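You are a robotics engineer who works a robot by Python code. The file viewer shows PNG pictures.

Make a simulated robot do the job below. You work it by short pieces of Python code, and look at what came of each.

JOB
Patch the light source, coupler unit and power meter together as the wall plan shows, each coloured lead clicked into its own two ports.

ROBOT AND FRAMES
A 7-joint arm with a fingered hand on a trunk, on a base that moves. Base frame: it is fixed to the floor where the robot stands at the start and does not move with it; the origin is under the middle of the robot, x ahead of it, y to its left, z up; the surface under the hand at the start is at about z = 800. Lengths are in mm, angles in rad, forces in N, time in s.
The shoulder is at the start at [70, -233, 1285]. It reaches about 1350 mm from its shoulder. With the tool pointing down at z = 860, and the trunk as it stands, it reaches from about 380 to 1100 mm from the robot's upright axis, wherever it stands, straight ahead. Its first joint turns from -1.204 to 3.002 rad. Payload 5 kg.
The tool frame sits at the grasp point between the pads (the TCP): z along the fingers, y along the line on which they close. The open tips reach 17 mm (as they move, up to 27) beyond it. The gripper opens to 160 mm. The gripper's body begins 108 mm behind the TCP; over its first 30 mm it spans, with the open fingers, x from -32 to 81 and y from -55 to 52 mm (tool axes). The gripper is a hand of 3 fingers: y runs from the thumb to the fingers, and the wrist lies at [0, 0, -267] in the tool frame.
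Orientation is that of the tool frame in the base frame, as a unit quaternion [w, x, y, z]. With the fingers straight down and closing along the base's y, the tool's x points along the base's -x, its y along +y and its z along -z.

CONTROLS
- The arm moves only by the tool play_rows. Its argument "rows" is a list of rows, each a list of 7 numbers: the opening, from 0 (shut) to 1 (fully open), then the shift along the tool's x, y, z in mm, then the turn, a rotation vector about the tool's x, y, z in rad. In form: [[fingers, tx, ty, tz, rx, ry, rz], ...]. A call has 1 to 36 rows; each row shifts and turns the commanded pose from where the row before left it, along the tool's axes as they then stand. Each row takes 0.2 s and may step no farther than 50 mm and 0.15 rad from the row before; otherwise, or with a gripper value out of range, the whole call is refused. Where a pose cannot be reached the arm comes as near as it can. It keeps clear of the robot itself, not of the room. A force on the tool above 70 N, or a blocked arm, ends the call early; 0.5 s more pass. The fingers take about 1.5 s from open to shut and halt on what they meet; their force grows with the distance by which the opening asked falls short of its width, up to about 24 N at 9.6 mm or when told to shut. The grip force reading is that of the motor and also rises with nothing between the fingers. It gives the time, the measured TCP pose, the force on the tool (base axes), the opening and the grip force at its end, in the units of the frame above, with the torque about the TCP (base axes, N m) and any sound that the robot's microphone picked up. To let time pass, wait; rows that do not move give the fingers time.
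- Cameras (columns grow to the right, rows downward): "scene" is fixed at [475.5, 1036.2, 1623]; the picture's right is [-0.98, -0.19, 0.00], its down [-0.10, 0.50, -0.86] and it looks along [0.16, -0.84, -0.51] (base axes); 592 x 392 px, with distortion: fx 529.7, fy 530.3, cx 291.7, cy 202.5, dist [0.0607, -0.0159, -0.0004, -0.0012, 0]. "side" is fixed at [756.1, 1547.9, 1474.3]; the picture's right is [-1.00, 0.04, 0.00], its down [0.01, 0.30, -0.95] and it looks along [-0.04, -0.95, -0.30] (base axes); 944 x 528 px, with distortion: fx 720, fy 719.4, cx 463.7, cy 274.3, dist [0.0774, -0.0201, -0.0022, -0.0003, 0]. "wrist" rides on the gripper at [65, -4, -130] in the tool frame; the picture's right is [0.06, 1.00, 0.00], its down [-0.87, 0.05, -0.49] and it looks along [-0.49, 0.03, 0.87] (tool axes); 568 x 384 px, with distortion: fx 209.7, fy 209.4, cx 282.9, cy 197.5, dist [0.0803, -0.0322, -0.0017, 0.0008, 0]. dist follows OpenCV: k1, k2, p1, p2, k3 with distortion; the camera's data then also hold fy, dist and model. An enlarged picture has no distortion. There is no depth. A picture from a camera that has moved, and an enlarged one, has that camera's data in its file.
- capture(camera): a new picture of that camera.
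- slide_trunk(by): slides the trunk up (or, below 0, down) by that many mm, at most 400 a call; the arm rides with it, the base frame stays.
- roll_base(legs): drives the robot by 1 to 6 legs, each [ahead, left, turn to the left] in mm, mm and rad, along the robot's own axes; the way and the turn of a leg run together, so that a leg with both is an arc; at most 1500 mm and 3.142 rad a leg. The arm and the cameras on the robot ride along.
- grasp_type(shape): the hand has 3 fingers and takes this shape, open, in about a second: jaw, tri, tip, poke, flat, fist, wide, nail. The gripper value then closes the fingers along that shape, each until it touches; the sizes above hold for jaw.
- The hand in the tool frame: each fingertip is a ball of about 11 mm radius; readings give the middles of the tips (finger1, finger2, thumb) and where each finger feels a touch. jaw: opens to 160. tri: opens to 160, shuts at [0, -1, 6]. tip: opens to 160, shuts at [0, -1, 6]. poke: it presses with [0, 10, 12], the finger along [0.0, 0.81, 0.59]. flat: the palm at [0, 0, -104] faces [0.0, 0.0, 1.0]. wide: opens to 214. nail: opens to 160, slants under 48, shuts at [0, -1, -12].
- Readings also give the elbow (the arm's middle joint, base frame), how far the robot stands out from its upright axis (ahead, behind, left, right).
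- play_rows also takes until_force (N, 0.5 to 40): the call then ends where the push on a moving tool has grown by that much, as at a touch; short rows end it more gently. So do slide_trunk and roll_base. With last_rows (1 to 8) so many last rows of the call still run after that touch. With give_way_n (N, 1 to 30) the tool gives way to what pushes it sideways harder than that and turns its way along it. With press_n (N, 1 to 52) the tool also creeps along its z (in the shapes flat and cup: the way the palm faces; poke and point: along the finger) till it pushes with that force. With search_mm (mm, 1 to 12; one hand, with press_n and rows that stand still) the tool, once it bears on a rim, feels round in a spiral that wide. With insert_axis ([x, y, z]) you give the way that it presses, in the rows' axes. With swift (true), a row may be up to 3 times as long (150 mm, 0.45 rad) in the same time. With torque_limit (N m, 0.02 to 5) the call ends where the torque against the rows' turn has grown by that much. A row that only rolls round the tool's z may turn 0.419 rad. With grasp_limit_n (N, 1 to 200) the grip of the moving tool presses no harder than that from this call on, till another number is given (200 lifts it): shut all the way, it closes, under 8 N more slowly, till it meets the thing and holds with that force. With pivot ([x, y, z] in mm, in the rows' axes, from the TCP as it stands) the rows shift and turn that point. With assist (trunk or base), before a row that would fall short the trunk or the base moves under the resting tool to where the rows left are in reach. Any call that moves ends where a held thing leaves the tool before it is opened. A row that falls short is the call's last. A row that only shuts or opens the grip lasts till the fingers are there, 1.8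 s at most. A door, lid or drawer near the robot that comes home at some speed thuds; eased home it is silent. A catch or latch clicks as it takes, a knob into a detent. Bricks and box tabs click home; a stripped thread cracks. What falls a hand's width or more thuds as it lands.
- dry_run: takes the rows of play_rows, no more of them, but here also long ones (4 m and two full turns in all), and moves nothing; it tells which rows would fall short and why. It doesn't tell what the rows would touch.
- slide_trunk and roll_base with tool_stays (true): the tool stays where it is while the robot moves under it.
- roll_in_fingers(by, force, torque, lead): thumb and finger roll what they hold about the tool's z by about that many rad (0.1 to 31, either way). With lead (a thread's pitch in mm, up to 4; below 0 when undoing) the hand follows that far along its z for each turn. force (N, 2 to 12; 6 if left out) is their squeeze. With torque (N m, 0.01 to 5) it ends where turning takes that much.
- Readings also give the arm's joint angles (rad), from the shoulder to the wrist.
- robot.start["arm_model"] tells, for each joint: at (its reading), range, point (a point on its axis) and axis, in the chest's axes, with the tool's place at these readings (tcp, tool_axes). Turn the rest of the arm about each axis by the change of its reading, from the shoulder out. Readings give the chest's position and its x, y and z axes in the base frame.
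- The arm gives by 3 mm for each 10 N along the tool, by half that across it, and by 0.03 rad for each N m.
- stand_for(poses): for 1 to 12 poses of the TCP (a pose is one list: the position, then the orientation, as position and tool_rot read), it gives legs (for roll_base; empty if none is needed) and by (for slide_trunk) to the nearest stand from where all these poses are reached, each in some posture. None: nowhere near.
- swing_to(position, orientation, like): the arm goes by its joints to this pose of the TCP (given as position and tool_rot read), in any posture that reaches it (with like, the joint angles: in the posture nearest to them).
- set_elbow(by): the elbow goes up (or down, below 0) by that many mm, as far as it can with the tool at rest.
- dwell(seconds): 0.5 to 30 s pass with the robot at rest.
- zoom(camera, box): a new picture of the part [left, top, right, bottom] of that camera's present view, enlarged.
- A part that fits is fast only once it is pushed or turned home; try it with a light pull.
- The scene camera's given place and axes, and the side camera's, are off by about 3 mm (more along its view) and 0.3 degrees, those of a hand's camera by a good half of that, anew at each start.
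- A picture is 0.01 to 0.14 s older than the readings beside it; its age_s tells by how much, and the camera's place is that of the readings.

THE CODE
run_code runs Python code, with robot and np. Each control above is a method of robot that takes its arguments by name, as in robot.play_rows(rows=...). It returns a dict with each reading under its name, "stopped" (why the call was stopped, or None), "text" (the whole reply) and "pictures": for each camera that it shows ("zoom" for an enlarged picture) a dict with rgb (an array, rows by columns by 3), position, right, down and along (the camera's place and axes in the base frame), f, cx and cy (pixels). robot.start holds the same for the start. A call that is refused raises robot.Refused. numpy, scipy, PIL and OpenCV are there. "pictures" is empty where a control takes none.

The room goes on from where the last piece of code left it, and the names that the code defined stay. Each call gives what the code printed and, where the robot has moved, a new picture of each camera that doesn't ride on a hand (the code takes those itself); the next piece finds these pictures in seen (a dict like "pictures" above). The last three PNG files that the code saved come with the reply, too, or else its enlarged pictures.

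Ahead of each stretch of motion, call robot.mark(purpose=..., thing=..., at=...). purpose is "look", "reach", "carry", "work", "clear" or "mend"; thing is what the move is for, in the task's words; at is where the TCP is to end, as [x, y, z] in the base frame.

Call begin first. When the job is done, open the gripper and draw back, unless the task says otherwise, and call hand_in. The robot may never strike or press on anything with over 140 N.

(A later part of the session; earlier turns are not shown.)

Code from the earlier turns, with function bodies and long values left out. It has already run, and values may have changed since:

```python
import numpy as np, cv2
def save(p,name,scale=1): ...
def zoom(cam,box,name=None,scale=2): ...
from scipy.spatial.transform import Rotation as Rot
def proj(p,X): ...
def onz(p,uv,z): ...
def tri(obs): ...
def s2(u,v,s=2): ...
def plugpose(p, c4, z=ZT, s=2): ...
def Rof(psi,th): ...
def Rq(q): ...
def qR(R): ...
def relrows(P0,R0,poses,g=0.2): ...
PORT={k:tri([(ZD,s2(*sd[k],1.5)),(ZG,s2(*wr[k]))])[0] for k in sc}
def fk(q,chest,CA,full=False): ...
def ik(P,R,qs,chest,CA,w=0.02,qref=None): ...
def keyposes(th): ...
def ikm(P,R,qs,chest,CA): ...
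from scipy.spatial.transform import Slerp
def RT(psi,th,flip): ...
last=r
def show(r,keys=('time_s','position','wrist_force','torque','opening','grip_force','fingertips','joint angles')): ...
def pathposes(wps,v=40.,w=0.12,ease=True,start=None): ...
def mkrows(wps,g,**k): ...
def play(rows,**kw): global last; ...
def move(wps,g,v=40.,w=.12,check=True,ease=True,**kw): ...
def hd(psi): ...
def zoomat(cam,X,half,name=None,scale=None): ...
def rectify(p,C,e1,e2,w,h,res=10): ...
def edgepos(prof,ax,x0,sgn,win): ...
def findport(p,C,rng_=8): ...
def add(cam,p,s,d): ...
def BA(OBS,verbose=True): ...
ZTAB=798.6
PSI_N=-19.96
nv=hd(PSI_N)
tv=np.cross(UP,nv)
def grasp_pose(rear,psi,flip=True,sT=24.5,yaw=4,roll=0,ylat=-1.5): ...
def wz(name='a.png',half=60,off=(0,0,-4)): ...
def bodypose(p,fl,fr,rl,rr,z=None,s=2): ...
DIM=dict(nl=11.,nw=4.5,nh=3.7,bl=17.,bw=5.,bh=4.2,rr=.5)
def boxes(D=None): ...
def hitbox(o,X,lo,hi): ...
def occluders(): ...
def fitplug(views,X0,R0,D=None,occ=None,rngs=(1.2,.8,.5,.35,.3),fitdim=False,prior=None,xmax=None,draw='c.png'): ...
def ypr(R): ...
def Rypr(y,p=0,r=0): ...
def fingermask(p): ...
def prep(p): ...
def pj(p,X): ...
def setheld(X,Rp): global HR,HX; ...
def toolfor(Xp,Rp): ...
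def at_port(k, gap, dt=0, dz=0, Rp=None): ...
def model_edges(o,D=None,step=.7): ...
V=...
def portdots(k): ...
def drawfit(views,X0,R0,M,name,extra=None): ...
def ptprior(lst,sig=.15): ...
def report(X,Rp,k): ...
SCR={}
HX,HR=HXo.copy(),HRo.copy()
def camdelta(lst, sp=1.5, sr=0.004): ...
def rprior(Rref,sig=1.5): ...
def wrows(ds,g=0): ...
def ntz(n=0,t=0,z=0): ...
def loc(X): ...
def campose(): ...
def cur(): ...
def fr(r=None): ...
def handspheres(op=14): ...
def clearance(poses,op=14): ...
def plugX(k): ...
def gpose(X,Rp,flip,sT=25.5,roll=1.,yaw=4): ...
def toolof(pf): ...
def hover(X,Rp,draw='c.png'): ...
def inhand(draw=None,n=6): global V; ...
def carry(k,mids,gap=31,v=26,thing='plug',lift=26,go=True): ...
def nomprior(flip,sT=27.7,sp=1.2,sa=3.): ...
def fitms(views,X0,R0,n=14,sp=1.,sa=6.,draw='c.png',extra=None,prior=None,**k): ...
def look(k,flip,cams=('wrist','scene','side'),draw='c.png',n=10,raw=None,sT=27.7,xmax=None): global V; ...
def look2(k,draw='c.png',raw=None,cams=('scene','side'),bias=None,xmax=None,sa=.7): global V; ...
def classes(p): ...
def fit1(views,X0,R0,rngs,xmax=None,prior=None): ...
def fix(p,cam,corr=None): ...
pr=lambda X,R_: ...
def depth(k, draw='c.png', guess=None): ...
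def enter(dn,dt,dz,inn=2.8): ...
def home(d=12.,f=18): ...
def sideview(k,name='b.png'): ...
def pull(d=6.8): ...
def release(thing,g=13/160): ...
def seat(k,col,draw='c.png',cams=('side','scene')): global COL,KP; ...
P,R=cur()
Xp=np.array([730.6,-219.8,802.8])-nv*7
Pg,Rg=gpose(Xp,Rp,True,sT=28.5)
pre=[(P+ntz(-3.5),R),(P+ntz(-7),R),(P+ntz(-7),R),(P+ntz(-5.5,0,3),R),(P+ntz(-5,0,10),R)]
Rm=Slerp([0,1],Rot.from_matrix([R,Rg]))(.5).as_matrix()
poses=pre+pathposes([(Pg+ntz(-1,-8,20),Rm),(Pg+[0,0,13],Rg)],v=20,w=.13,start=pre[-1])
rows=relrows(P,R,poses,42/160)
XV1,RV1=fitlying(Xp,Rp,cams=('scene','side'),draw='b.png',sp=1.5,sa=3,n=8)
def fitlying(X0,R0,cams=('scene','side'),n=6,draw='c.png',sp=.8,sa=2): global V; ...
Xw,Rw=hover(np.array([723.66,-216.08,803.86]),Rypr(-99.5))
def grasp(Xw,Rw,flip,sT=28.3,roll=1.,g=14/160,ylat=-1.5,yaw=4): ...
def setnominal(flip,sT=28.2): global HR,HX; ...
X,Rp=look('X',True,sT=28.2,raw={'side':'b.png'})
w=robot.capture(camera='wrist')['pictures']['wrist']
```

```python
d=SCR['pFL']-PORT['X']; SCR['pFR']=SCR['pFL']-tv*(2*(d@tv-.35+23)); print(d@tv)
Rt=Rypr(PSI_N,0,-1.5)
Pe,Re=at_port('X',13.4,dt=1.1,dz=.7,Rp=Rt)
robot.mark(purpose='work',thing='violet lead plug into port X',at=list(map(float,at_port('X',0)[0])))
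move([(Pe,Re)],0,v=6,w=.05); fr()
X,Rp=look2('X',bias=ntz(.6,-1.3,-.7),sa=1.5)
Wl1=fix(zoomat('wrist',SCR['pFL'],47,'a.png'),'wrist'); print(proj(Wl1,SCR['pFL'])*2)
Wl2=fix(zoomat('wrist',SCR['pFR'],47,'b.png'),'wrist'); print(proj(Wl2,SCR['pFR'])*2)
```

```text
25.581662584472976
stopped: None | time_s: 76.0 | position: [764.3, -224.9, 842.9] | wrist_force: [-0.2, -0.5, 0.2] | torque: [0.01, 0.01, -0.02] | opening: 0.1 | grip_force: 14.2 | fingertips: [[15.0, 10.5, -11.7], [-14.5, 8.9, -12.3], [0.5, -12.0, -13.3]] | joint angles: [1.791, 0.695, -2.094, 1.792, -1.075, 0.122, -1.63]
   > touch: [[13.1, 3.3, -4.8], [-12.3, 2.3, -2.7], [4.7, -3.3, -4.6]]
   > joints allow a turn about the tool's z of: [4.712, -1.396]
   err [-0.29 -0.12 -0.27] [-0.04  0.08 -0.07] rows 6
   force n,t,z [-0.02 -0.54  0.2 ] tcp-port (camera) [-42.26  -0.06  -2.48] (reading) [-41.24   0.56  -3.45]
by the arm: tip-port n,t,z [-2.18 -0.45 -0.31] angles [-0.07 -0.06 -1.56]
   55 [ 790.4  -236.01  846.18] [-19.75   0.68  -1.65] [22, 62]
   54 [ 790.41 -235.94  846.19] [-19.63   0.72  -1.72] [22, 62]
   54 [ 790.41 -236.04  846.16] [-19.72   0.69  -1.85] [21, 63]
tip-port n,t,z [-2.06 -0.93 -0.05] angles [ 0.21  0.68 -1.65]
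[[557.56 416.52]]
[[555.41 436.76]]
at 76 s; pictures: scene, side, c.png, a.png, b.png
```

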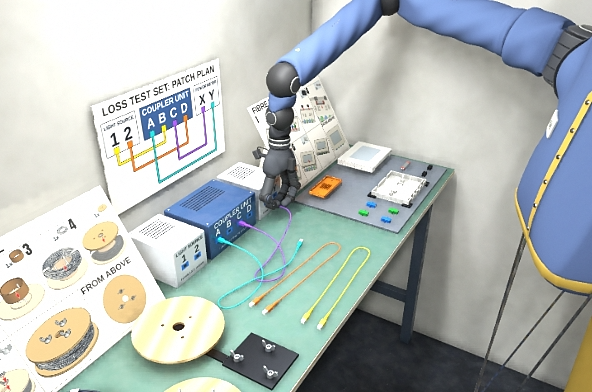

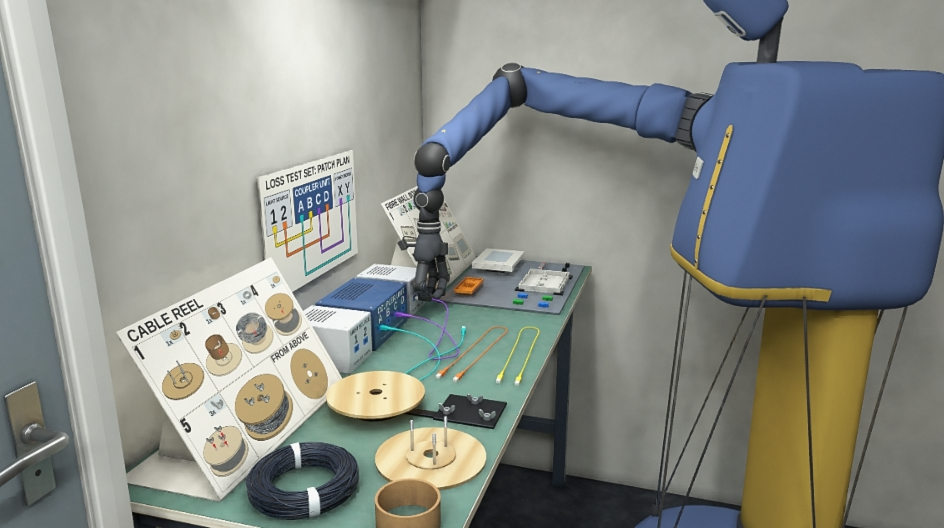

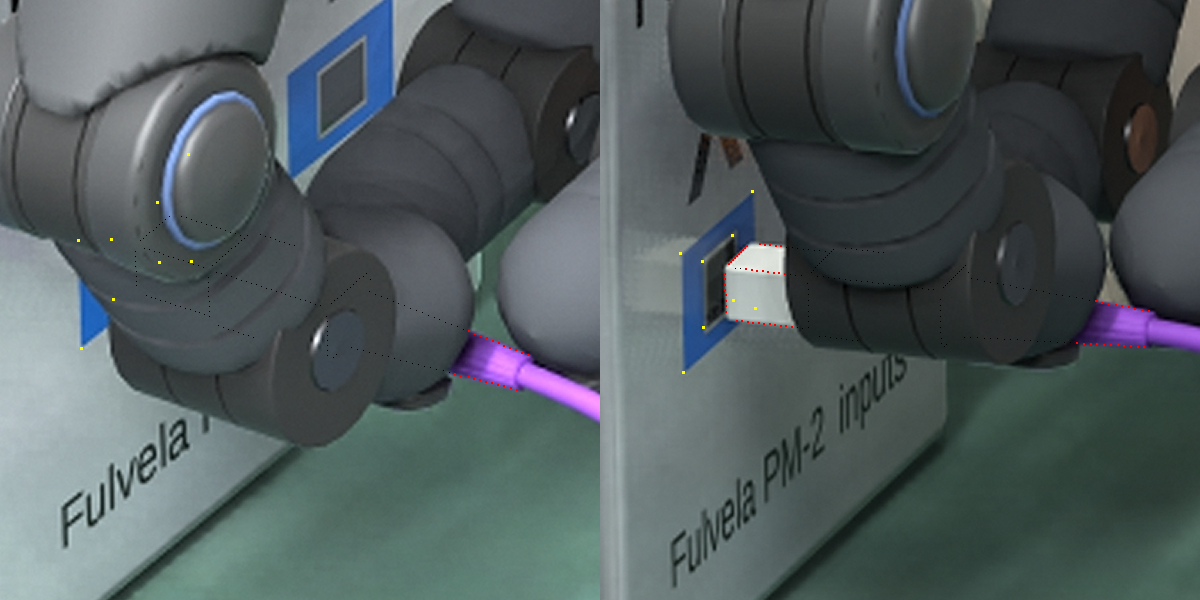

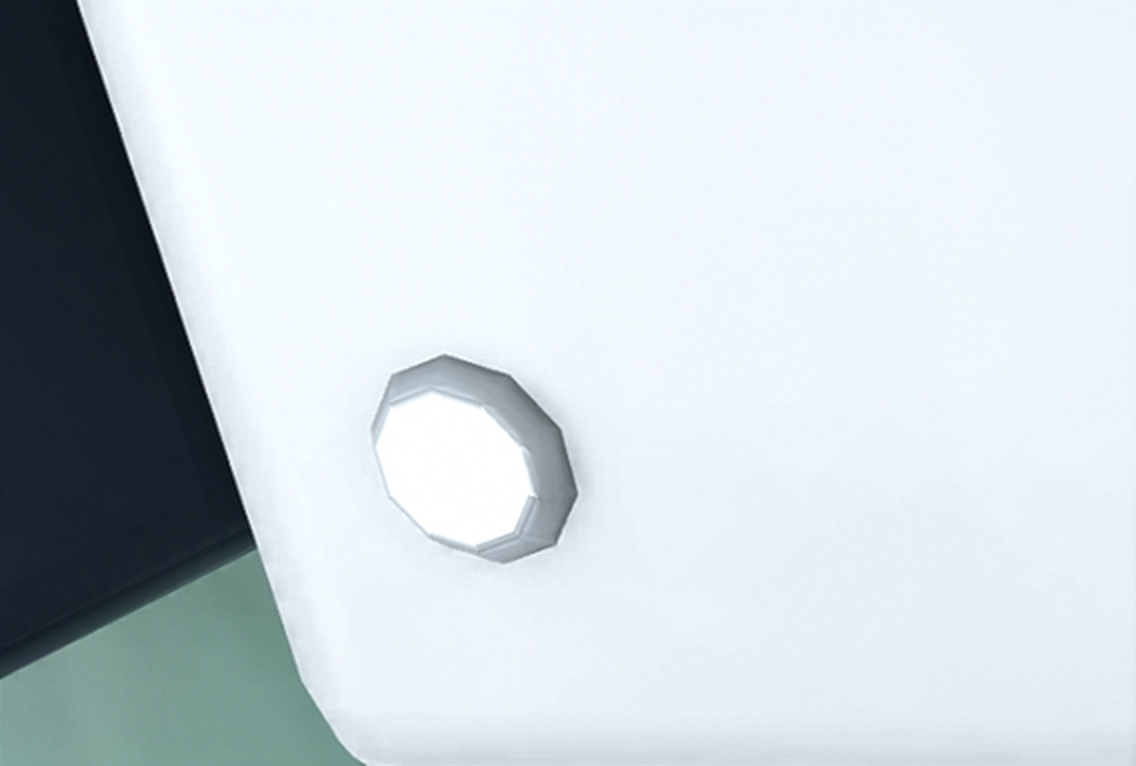

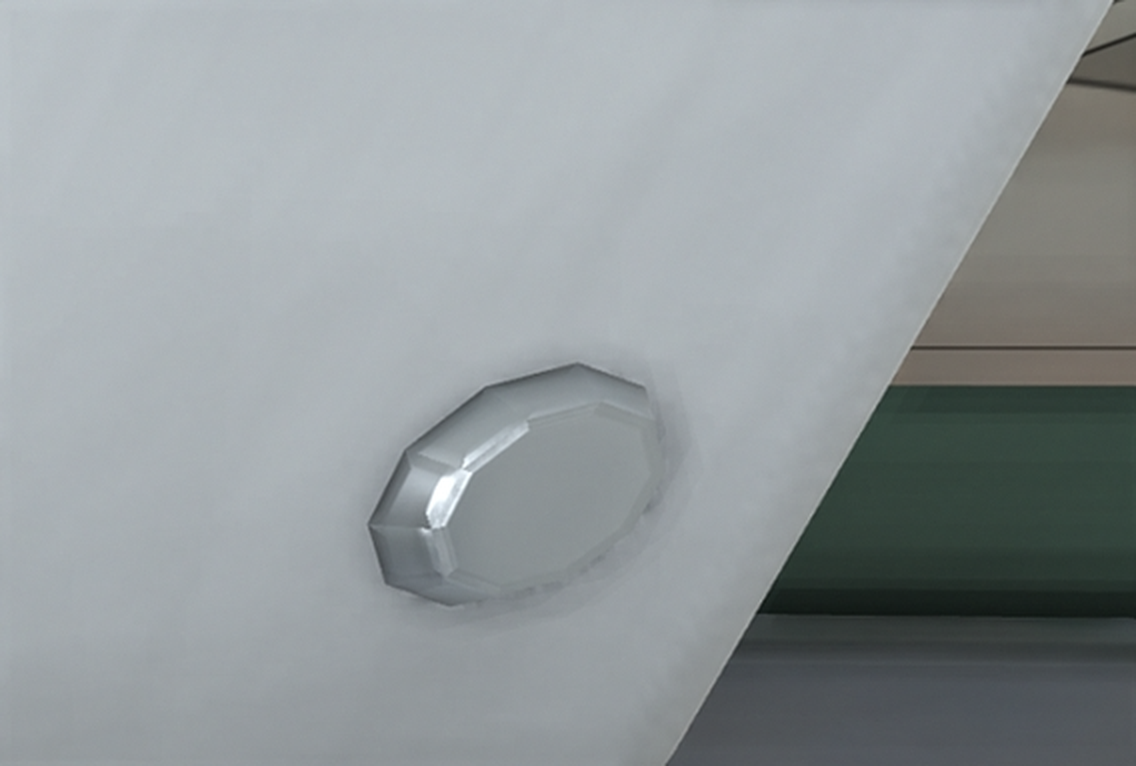

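```python
cf=camdelta([(Wl1,SCR['pFL'],s2(467,463)),(Wl2,SCR['pFR'],s2(530,489))],sp=2,sr=.003)
P,R=toolof(cf(Wl1)); report(P+R@HX,R@HR,'X')
ts=loc(P+R@HX+(R@HR)[:,0]*DIM['nl'])[1]; tt=(ts-.93)/2; print(tt)
assert abs(ts+.93)<1
ok=enter(-2.1,tt,-.05+.35*(tt+.93)-.25); print(ok)
S2=sideview('X','a.png')
def home(d=12.5,f=20,dz=1.2):
    n=int(round(d/1.4)); r_=play(wrows([ntz(d/n,0,dz/n)]*n),until_force=f,grasp_limit_n=17); fr(); return 'snap' in r_['text']
if ok: print(home(12.5)); S2=sideview('X')
```

```text
tool is off its reading by n,t,z [ 0.65 -1.64 -1.94] [ 0.02  0.01 -0.02] res [ 0.03 -0.03 -0.01  0.  ]
tip-port n,t,z [-2.12 -0.81 -1.57] angles [-0.09 -0.08 -1.55]
-0.8687144238527029
stopped: None | time_s: 77.7 | position: [767.7, -224.6, 843.1] | wrist_force: [-1.8, -0.3, 0.9] | torque: [-0.03, 0.0, 0.0] | opening: 0.1 | grip_force: 14.6 | fingertips: [[15.0, 10.5, -11.7], [-14.5, 8.9, -12.3], [0.5, -12.0, -13.3]] | joint angles: [1.789, 0.691, -2.094, 1.782, -1.075, 0.127, -1.637]
   > touch: [[13.2, 3.7, -5.2], [-12.9, 2.5, -3.1], [4.0, -4.1, -5.1]]
   > joints allow a turn about the tool's z of: [4.712, -1.396]
   force n,t,z [-1.59 -0.9   0.9 ] tcp-port (camera) [-38.04   1.35  -3.01] (reading) [-38.15   2.01  -3.25]
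True
boot end for gaps 0,5,10: [[699.0, 365.0], [733.0, 369.0], [768.0, 373.0]]
stopped: None | time_s: 80.0 | position: [778.5, -229.4, 843.1] | wrist_force: [-11.2, 5.1, 0.3] | torque: [-0.04, -0.05, 0.03] | opening: 0.1 | grip_force: 16.7 | fingertips: [[15.0, 10.5, -11.7], [-14.5, 8.9, -12.3], [0.5, -12.0, -13.3]] | joint angles: [1.787, 0.686, -2.094, 1.751, -1.077, 0.141, -1.66]
   > touch: [[12.3, 3.4, -4.7], [-13.0, 2.2, -2.5], [3.9, -3.6, -5.3]]
   > joints allow a turn about the tool's z of: [4.712, -1.396]
   > heard: snap
   force n,t,z [-12.27   0.97   0.3 ] tcp-port (camera) [-26.41   1.01  -2.49] (reading) [-26.36   1.18  -3.25]
True
boot end for gaps 0,5,10: [[699.0, 365.0], [733.0, 369.0], [768.0, 373.0]]
at 80 s; pictures: scene, side, a.png, b.png
```

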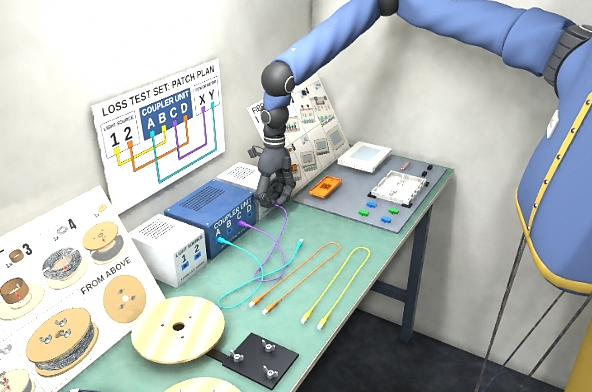

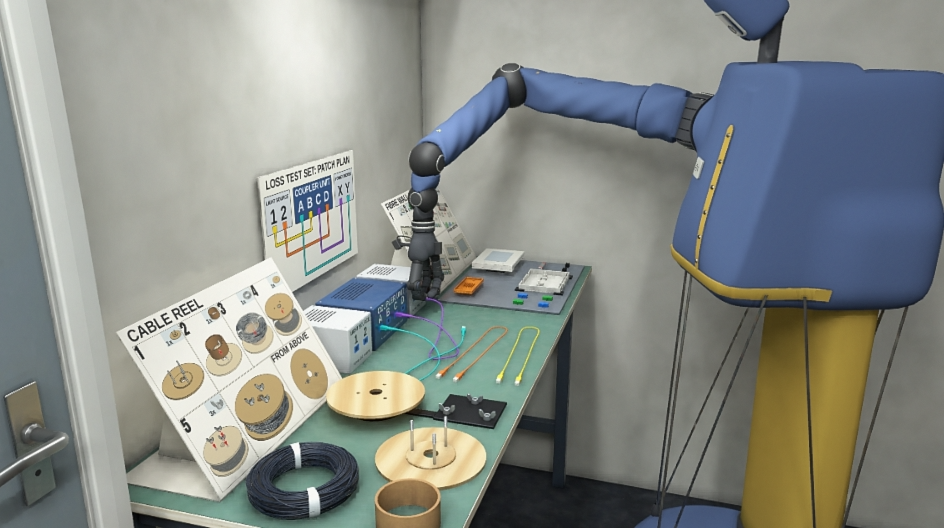

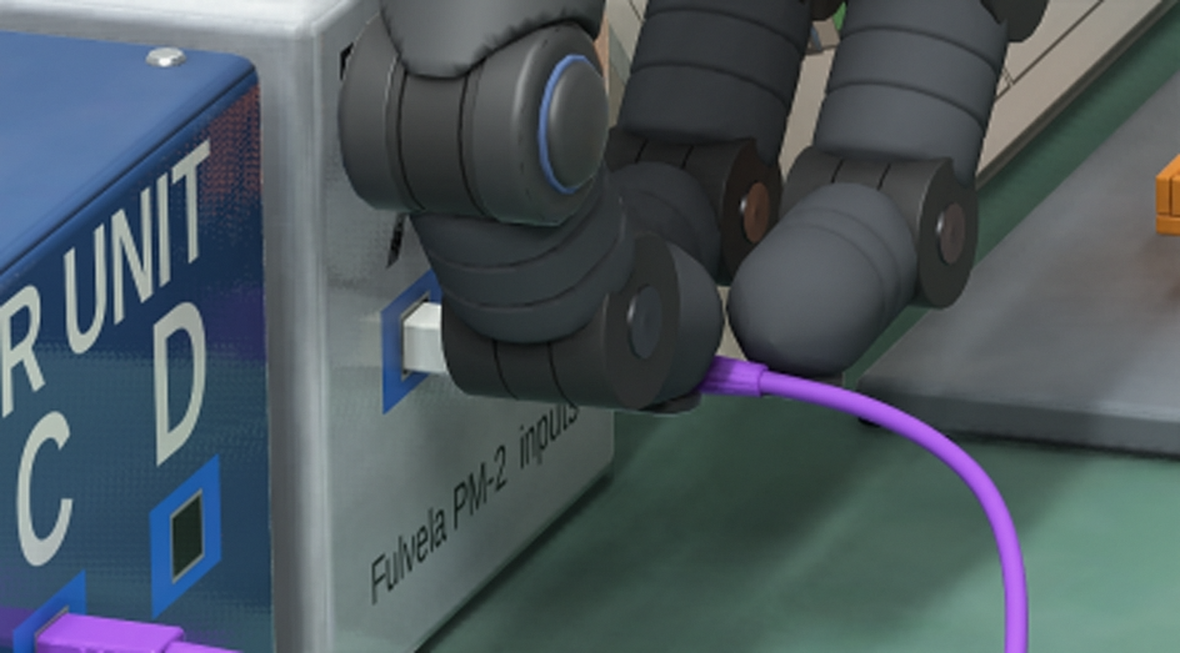

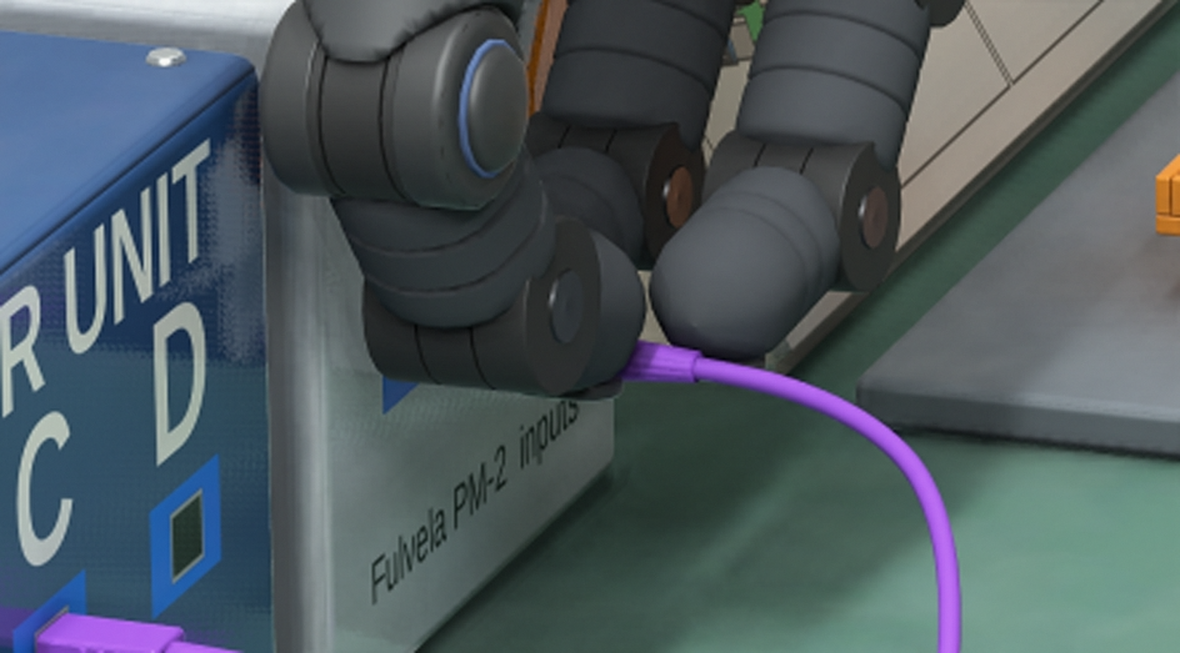

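```python
f=pull(6.5); S2=sideview('X','b.png')
if f>3:
    release('violet lead plug')
    Xx,Rx=seat('X','violet')
    Wv=fix(zoom('scene',[190,190,370,330],'a.png'),'scene')
```

```text
stopped: None | time_s: 81.2 | position: [778.7, -228.5, 845.1] | wrist_force: [6.7, -1.6, -1.9] | torque: [0.04, 0.07, 0.07] | opening: 0.1 | grip_force: 16.6 | fingertips: [[15.0, 10.5, -11.7], [-14.5, 8.9, -12.3], [0.5, -12.0, -13.3]] | joint angles: [1.789, 0.689, -2.091, 1.759, -1.079, 0.136, -1.653]
   > mean force: [5.98, -1.33, -1.51]
   > touch: [[12.3, 3.2, -4.3], [-12.1, 1.9, -3.4], [3.5, -3.4, -3.8]]
   > joints allow a turn about the tool's z of: [4.712, -1.396]
   force n,t,z [ 6.84  0.78 -1.9 ] tcp-port (camera) [-27.84   0.83  -1.42] (reading) [-26.47   2.1   -1.25]
boot end for gaps 0,5,10: [[699.0, 365.0], [733.0, 369.0], [768.0, 373.0]]
stopped: None | time_s: 85.0 | position: [758.3, -221.4, 890.5] | wrist_force: [-0.6, 0.3, -0.3] | torque: [0.0, 0.02, -0.03] | opening: 11.5 | grip_force: 0.0 | fingertips: [[15.2, 17.0, -11.4], [-14.8, 17.9, -12.2], [0.4, -18.2, -12.9]] | joint angles: [1.841, 0.71, -2.059, 1.831, -1.131, 0.155, -1.606]
   > joints allow a turn about the tool's z of: [4.712, -1.396]
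   force n,t,z [-0.67  0.08 -0.3 ] tcp-port (camera) [-48.72   2.11  44.42] (reading) [-48.07   1.81  44.15]
   133 [ 803.02 -239.45  846.54] [-19.1    0.25  -3.61] [130, 125]
   131 [ 803.22 -239.87  846.3 ] [-20.01  -0.38  -3.43] [127, 133]
   130 [ 802.97 -239.42  846.56] [-19.04   0.28  -3.45] [127, 130]
X body front n,t,z [0.12 0.1  0.18] angles [ 0.86  0.25 -3.61]
at 85 s; pictures: scene, side, b.png, c.png, a.png
```

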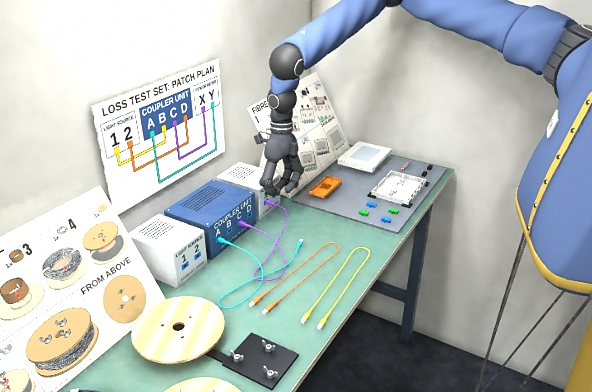

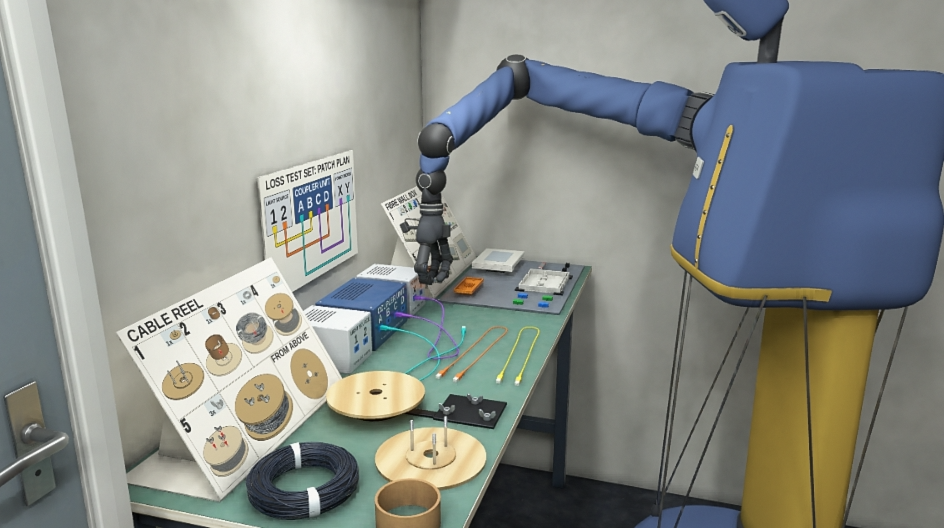

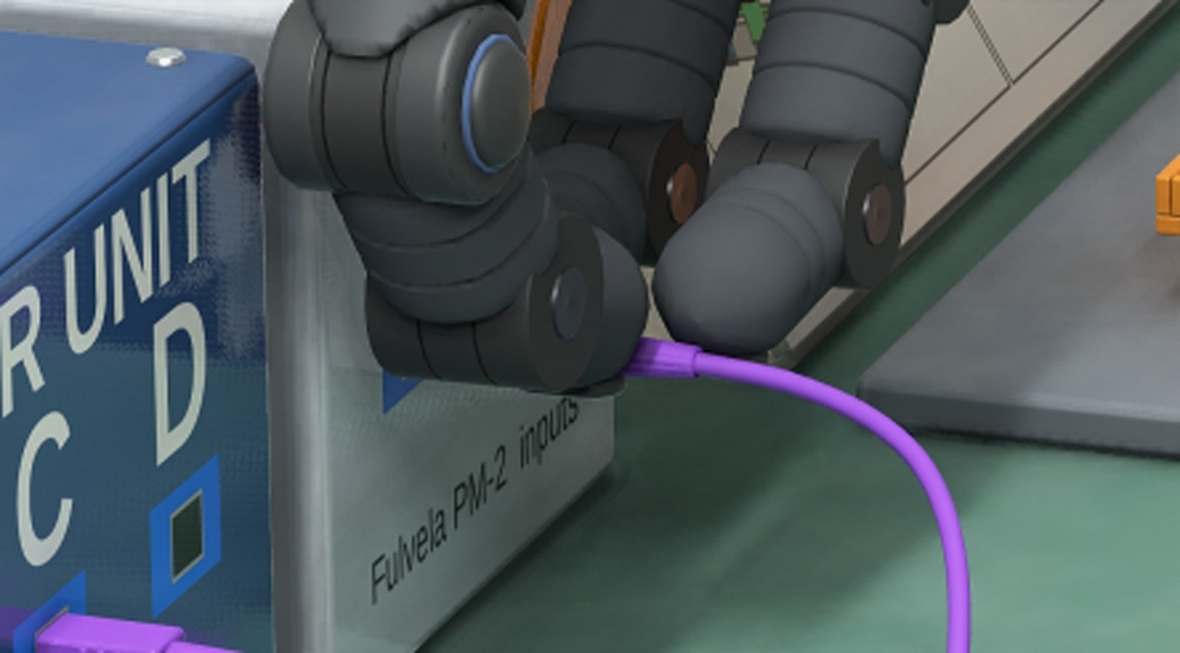

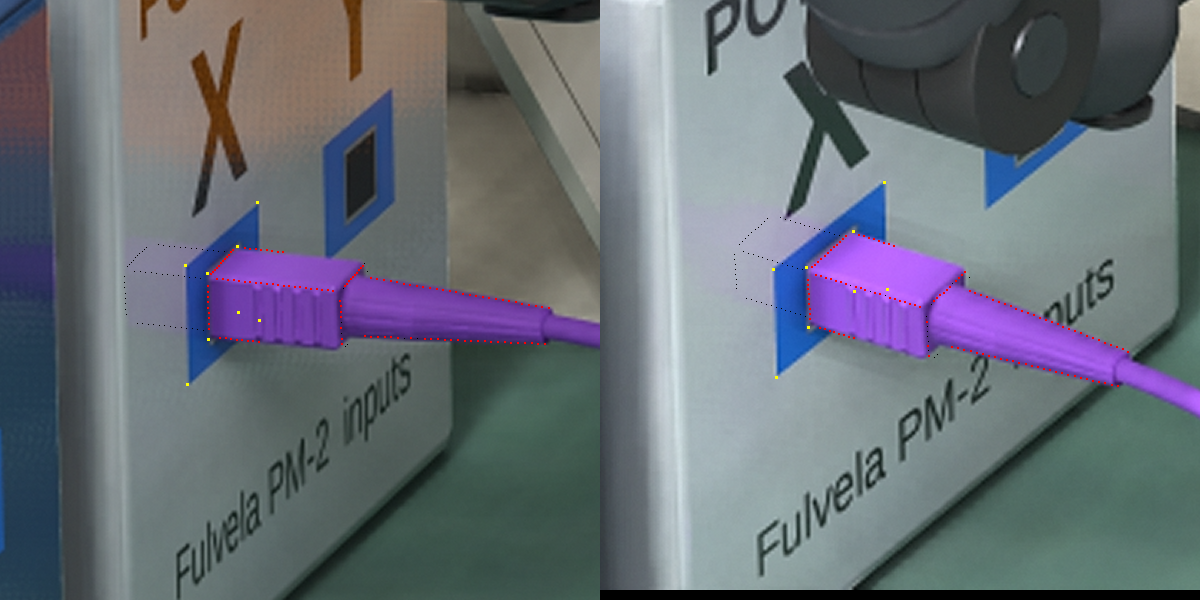

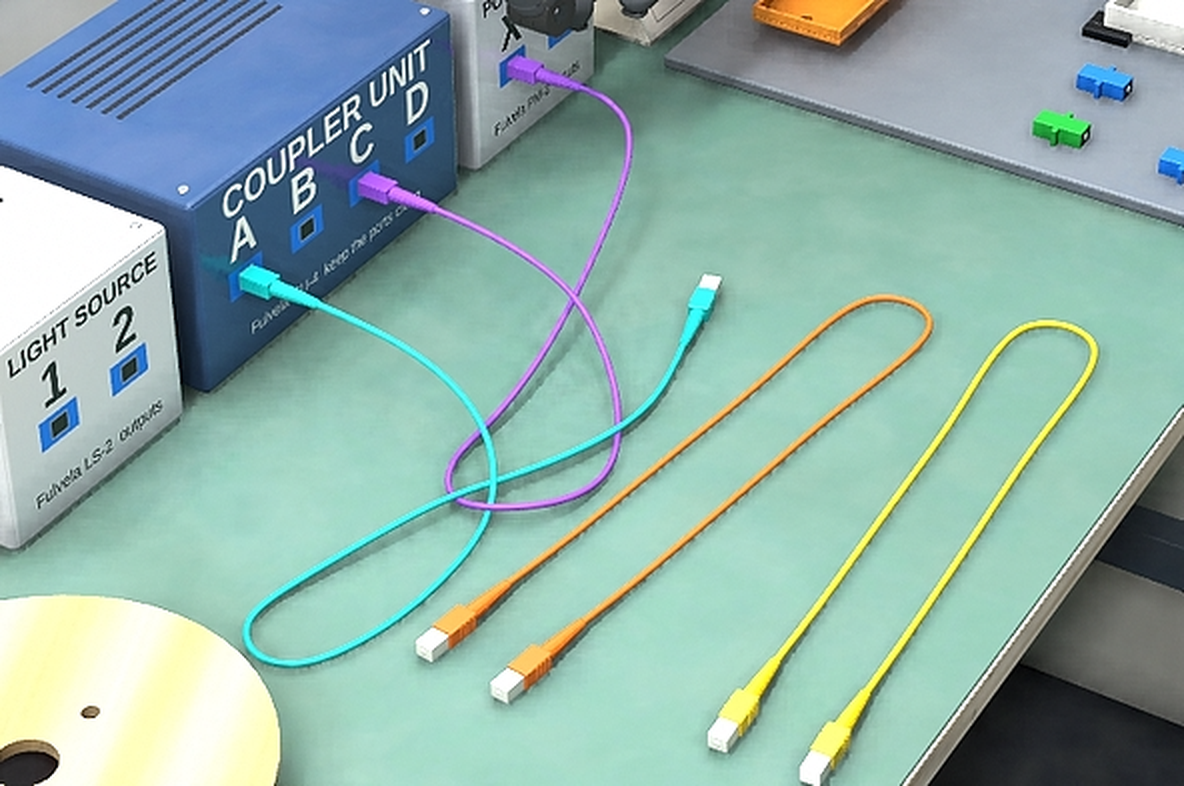

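```python
COL='teal'; KP='Y'
def guess(p,front,bootend,s=2):
    X0=onz(p,s2(*front,s),ZTAB+8.2); X0[2]=ZTAB+4.2; e=onz(p,s2(*bootend,s),ZTAB+4); d=X0-e; print('guess',X0,np.linalg.norm(d[:2])); return X0,Rypr(np.degrees(np.arctan2(d[1],d[0])))
XT,RT1=fitlying(*guess(Wv,(709,287),(686,343)),sp=1.2,n=8,draw='b.png')
Pg,Rg=gpose(XT,RT1,True,sT=28.3,roll=0); Pg[2]=800.
P,R=cur(); Rm=Slerp([0,1],Rot.from_matrix([R,Rg]))(.8).as_matrix()
wps=[(Pg+[14,-22,68],Rm),(Pg+[0,0,36],Rg),(Pg+[0,0,13],Rg)]
print(clearance(pathposes(wps,v=32)))
robot.mark(purpose='reach',thing='teal lead plug',at=list(map(float,Pg)))
move(wps,14/160,v=32)
Xw,Rw=hover(XT,RT1); print(Xw-XT)
w=robot.capture(camera='wrist')['pictures']['wrist']; save(w,'a.png',2)
```

```text
guess [ 678.71 -120.8   802.8 ] 41.38613386729849
   196 [ 679.56 -119.77  802.96] [-94.61   0.44   1.43] [183, 166]
   195 [ 679.56 -119.81  802.94] [-94.61   0.45   1.6 ] [185, 166]
   195 [ 679.55 -119.82  802.95] [-94.62   0.4    1.54] [187, 165]
[30. 41. 47. 52. 56. 59. 62. 65. 68. 73. 79. 86. 86. 86.]
stopped: None | time_s: 88.2 | position: [683.3, -94.0, 812.4] | wrist_force: [0.0, 0.1, -0.4] | torque: [0.01, 0.0, -0.05] | opening: 13.2 | grip_force: 0.1 | fingertips: [[14.9, 17.8, -12.2], [-14.8, 17.9, -12.2], [-0.3, -18.5, -13.1]] | joint angles: [1.66, 0.511, -1.951, 1.92, -1.227, -0.044, -0.035]
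   > joints allow a turn about the tool's z of: [2.967, -3.142]
   err [ 1.65 -1.57 -0.09] [ 0.18 -0.01  0.08] rows 14
   141 [ 680.94 -119.02  803.5 ] [-94.71  -0.68   0.35] [172]
   140 [ 680.95 -119.02  803.5 ] [-94.7   -0.77   0.39] [174]
   65 [ 679.47 -118.85  803.26] [-97.16   0.14   2.78] [120]
[1.39 0.74 0.54]
at 88 s; pictures: scene, side, b.png, c.png, a.png
```

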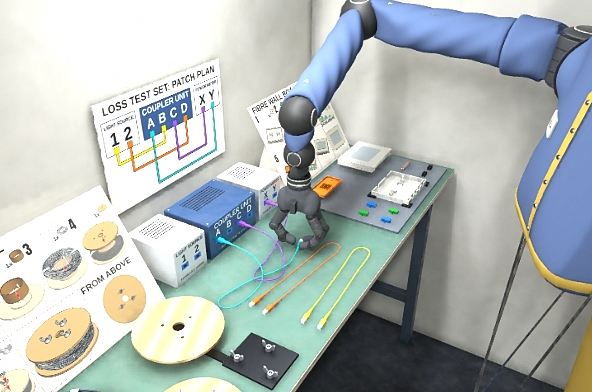

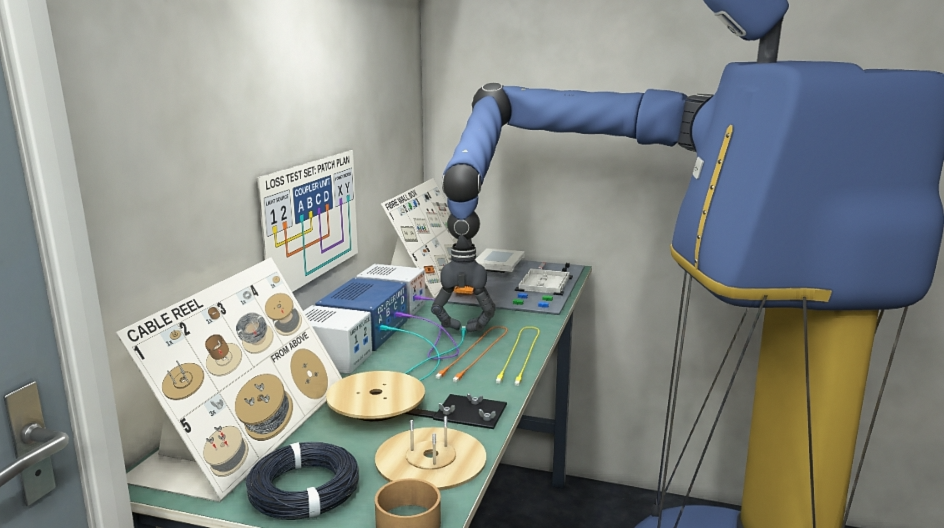

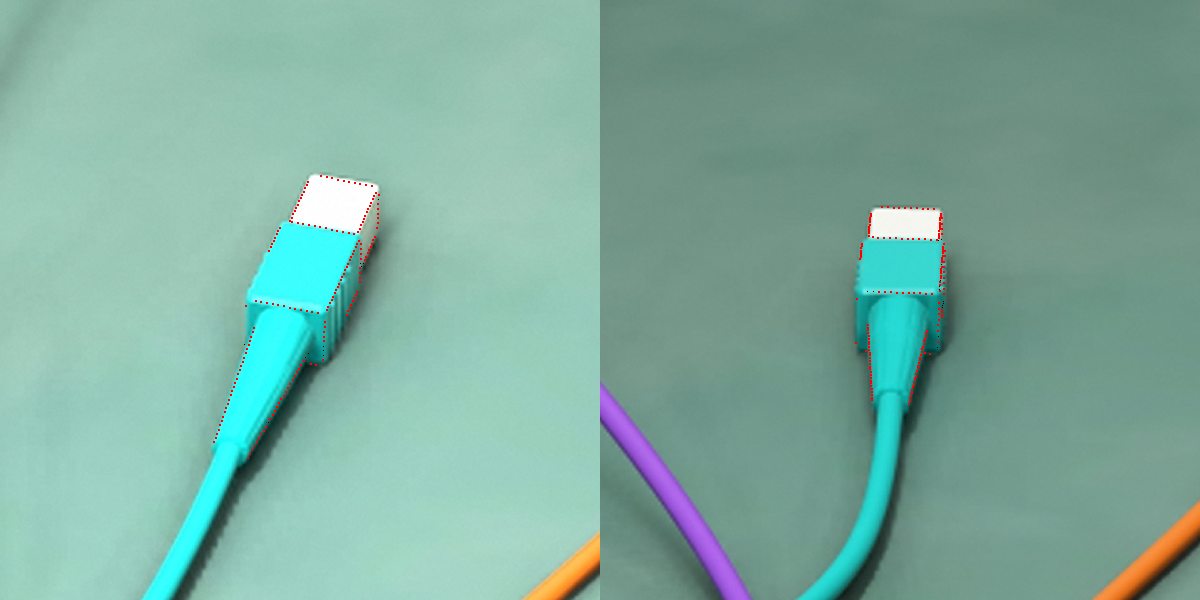

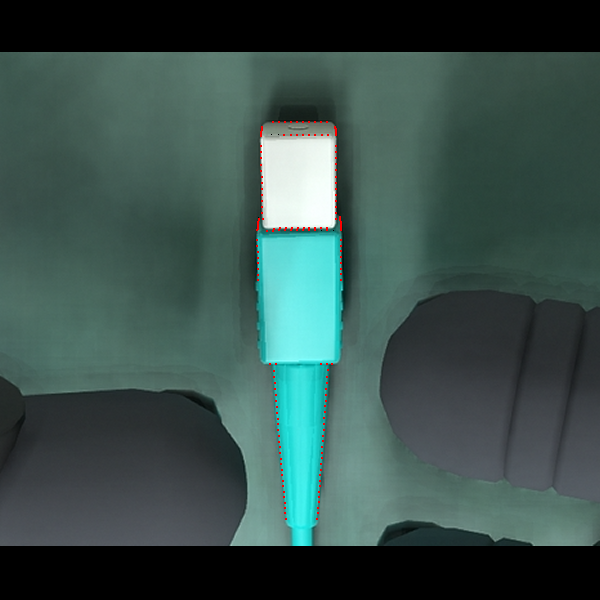

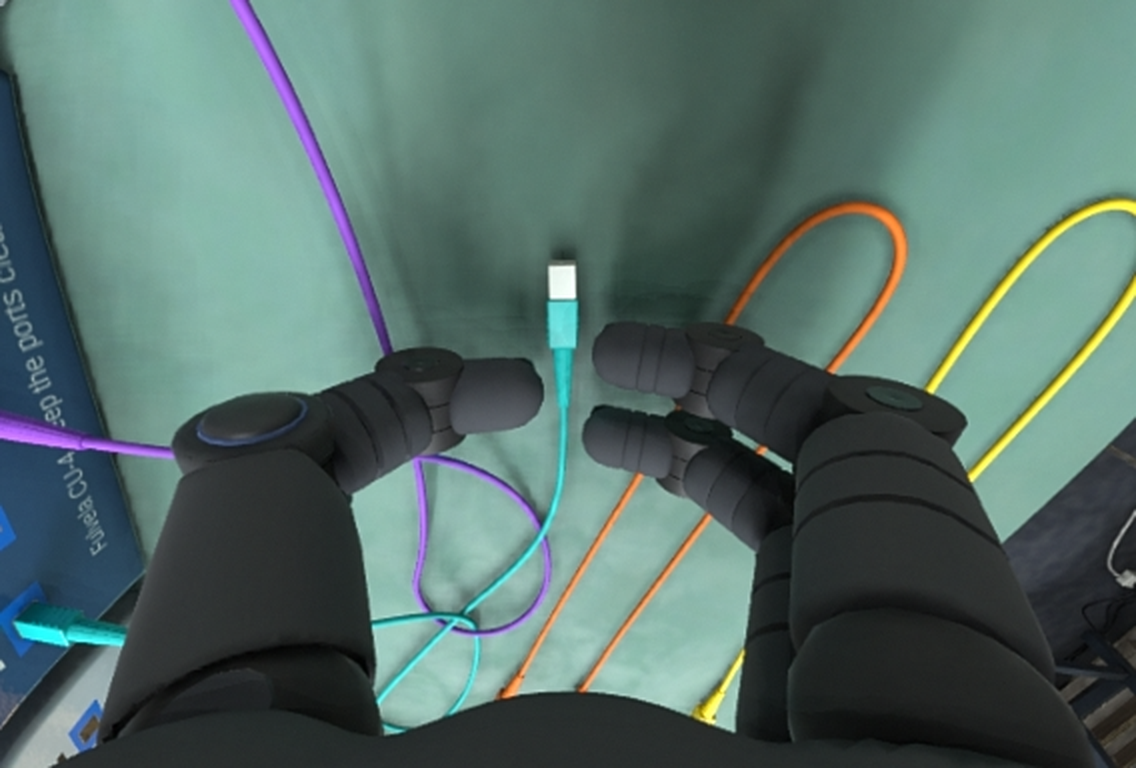

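```python
grasp(Xw,Rw,True,roll=0)
X,Rp=look(None,True,cams=('wrist',),sT=28.3,draw='a.png')
t_=last.get('touch'); print(t_)
assert abs(HX[0]-28.3)<2 and abs(HX[1]+4.5)<2.5
setnominal(True); HR=np.diag([1,-1,-1.])@Rypr(5,1.5,-5)
carry('Y',[((676,-150,856),.12),((684,-222,858),.5),(PORT['Y']+ntz(-78,2,4),.92)],gap=31,lift=28,v=20,thing='teal lead plug')
X,Rp=look('Y',True,sT=28.2)
Wv=fix(zoom('scene',[190,180,370,330],'b.png'),'scene')
```

```text
stopped: None | time_s: 89.1 | position: [680.9, -91.0, 801.8] | wrist_force: [0.4, 0.2, -0.8] | torque: [-0.02, 0.0, 0.01] | opening: 13.2 | grip_force: 0.1 | fingertips: [[14.9, 17.8, -12.2], [-14.8, 17.9, -12.2], [-0.3, -18.5, -13.1]] | joint angles: [1.646, 0.504, -1.957, 1.911, -1.22, -0.058, -0.038]
   > joints allow a turn about the tool's z of: [2.967, -3.142]
   err [-0.48  1.45 -0.76] [ 0.3  -0.02  0.29] rows 3
stopped: None | time_s: 90.0 | position: [681.5, -90.3, 799.5] | wrist_force: [-0.2, 0.2, 0.2] | torque: [0.02, -0.05, -0.02] | opening: 13.2 | grip_force: 0.2 | fingertips: [[14.9, 17.8, -12.2], [-14.8, 17.9, -12.2], [-0.3, -18.5, -13.1]] | joint angles: [1.642, 0.506, -1.957, 1.911, -1.218, -0.061, -0.038]
   > mean force: [-0.31, 0.1, 0.07]
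   > joints allow a turn about the tool's z of: [2.967, -3.142]
stopped: None | time_s: 90.8 | position: [681.6, -89.8, 797.8] | wrist_force: [1.2, 0.2, 3.3] | torque: [-0.03, -0.02, -0.01] | opening: 13.4 | grip_force: 0.0 | fingertips: [[14.9, 17.8, -12.2], [-14.8, 17.9, -12.2], [-0.3, -18.5, -13.1]] | joint angles: [1.641, 0.504, -1.957, 1.909, -1.216, -0.063, -0.04]
   > mean force: [0.28, -0.14, 1.56]
   > touch: [[14.3, 17.9, -1.3], -, [-0.6, -19.1, -1.4]]
   > joints allow a turn about the tool's z of: [2.967, -3.142]
   plug in tool before shutting [28.02 -4.77 -3.51]
stopped: None | time_s: 91.7 | position: [681.1, -89.7, 797.9] | wrist_force: [-0.1, 0.6, 4.7] | torque: [-0.01, 0.0, 0.0] | opening: 0.9 | grip_force: 5.3 | fingertips: [[15.0, 11.1, -11.7], [-15.6, 9.9, -12.2], [0.6, -12.6, -12.4]] | joint angles: [1.641, 0.504, -1.957, 1.909, -1.216, -0.063, -0.04]
   > mean force: [0.16, 0.19, 3.66]
   > touch: [[14.7, 6.3, -6.1], [-14.4, 4.1, -4.1], [1.9, -6.9, -4.9]]
   > joints allow a turn about the tool's z of: [2.967, -3.142]
   110 [ 680.98 -119.25  806.  ] [-90.85   3.66   0.6 ] [170]
   69 [ 680.82 -118.56  802.83] [-87.53   5.61  -2.93] [144]
   63 [ 679.06 -118.78  804.15] [-90.14   4.29   0.17] [121]
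in hand [28.32 -5.36 -5.93] [7.68 3.92 0.56]
[[14.7, 6.3, -6.1], [-14.4, 4.1, -4.1], [1.9, -6.9, -4.9]]
clearance [92. 92. 92. 92. 90. 85. 79. 75. 71. 67. 64. 63. 62. 60. 57. 52. 43. 35.]
stopped: None | time_s: 95.8 | position: [731.3, -266.3, 840.4] | wrist_force: [0.3, -0.4, 0.2] | torque: [0.01, 0.06, -0.01] | opening: 0.2 | grip_force: 14.1 | fingertips: [[14.8, 9.9, -11.2], [-15.1, 9.1, -12.7], [0.0, -12.4, -13.0]] | joint angles: [1.773, 0.789, -2.066, 1.868, -1.121, 0.065, -1.649]
   > touch: [[13.9, 1.1, -5.6], [-12.2, 0.2, -3.1], [4.2, -4.2, -4.8]]
   > joints allow a turn about the tool's z of: [4.712, -1.396]
   force n,t,z [ 0.42 -0.27  0.2 ] tcp-port (camera) [-59.73  -3.96  -6.34] (reading) [-58.14  -3.27  -5.94]
   138 [ 757.31 -275.34  844.16] [-20.38   1.4   -1.98] [153, 21, 45]
   138 [ 757.31 -275.33  844.14] [-20.38   1.38  -2.01] [153, 21, 44]
   138 [ 757.32 -275.34  844.16] [-20.4    1.42  -1.89] [154, 20, 41]
in hand [28.78 -4.   -4.76] [ 4.83  2.83 -6.67]
tip-port n,t,z [-19.76  -2.97  -1.92] angles [-0.42  1.4  -1.98]
at 96 s; pictures: scene, side, a.png, c.png, b.png
```

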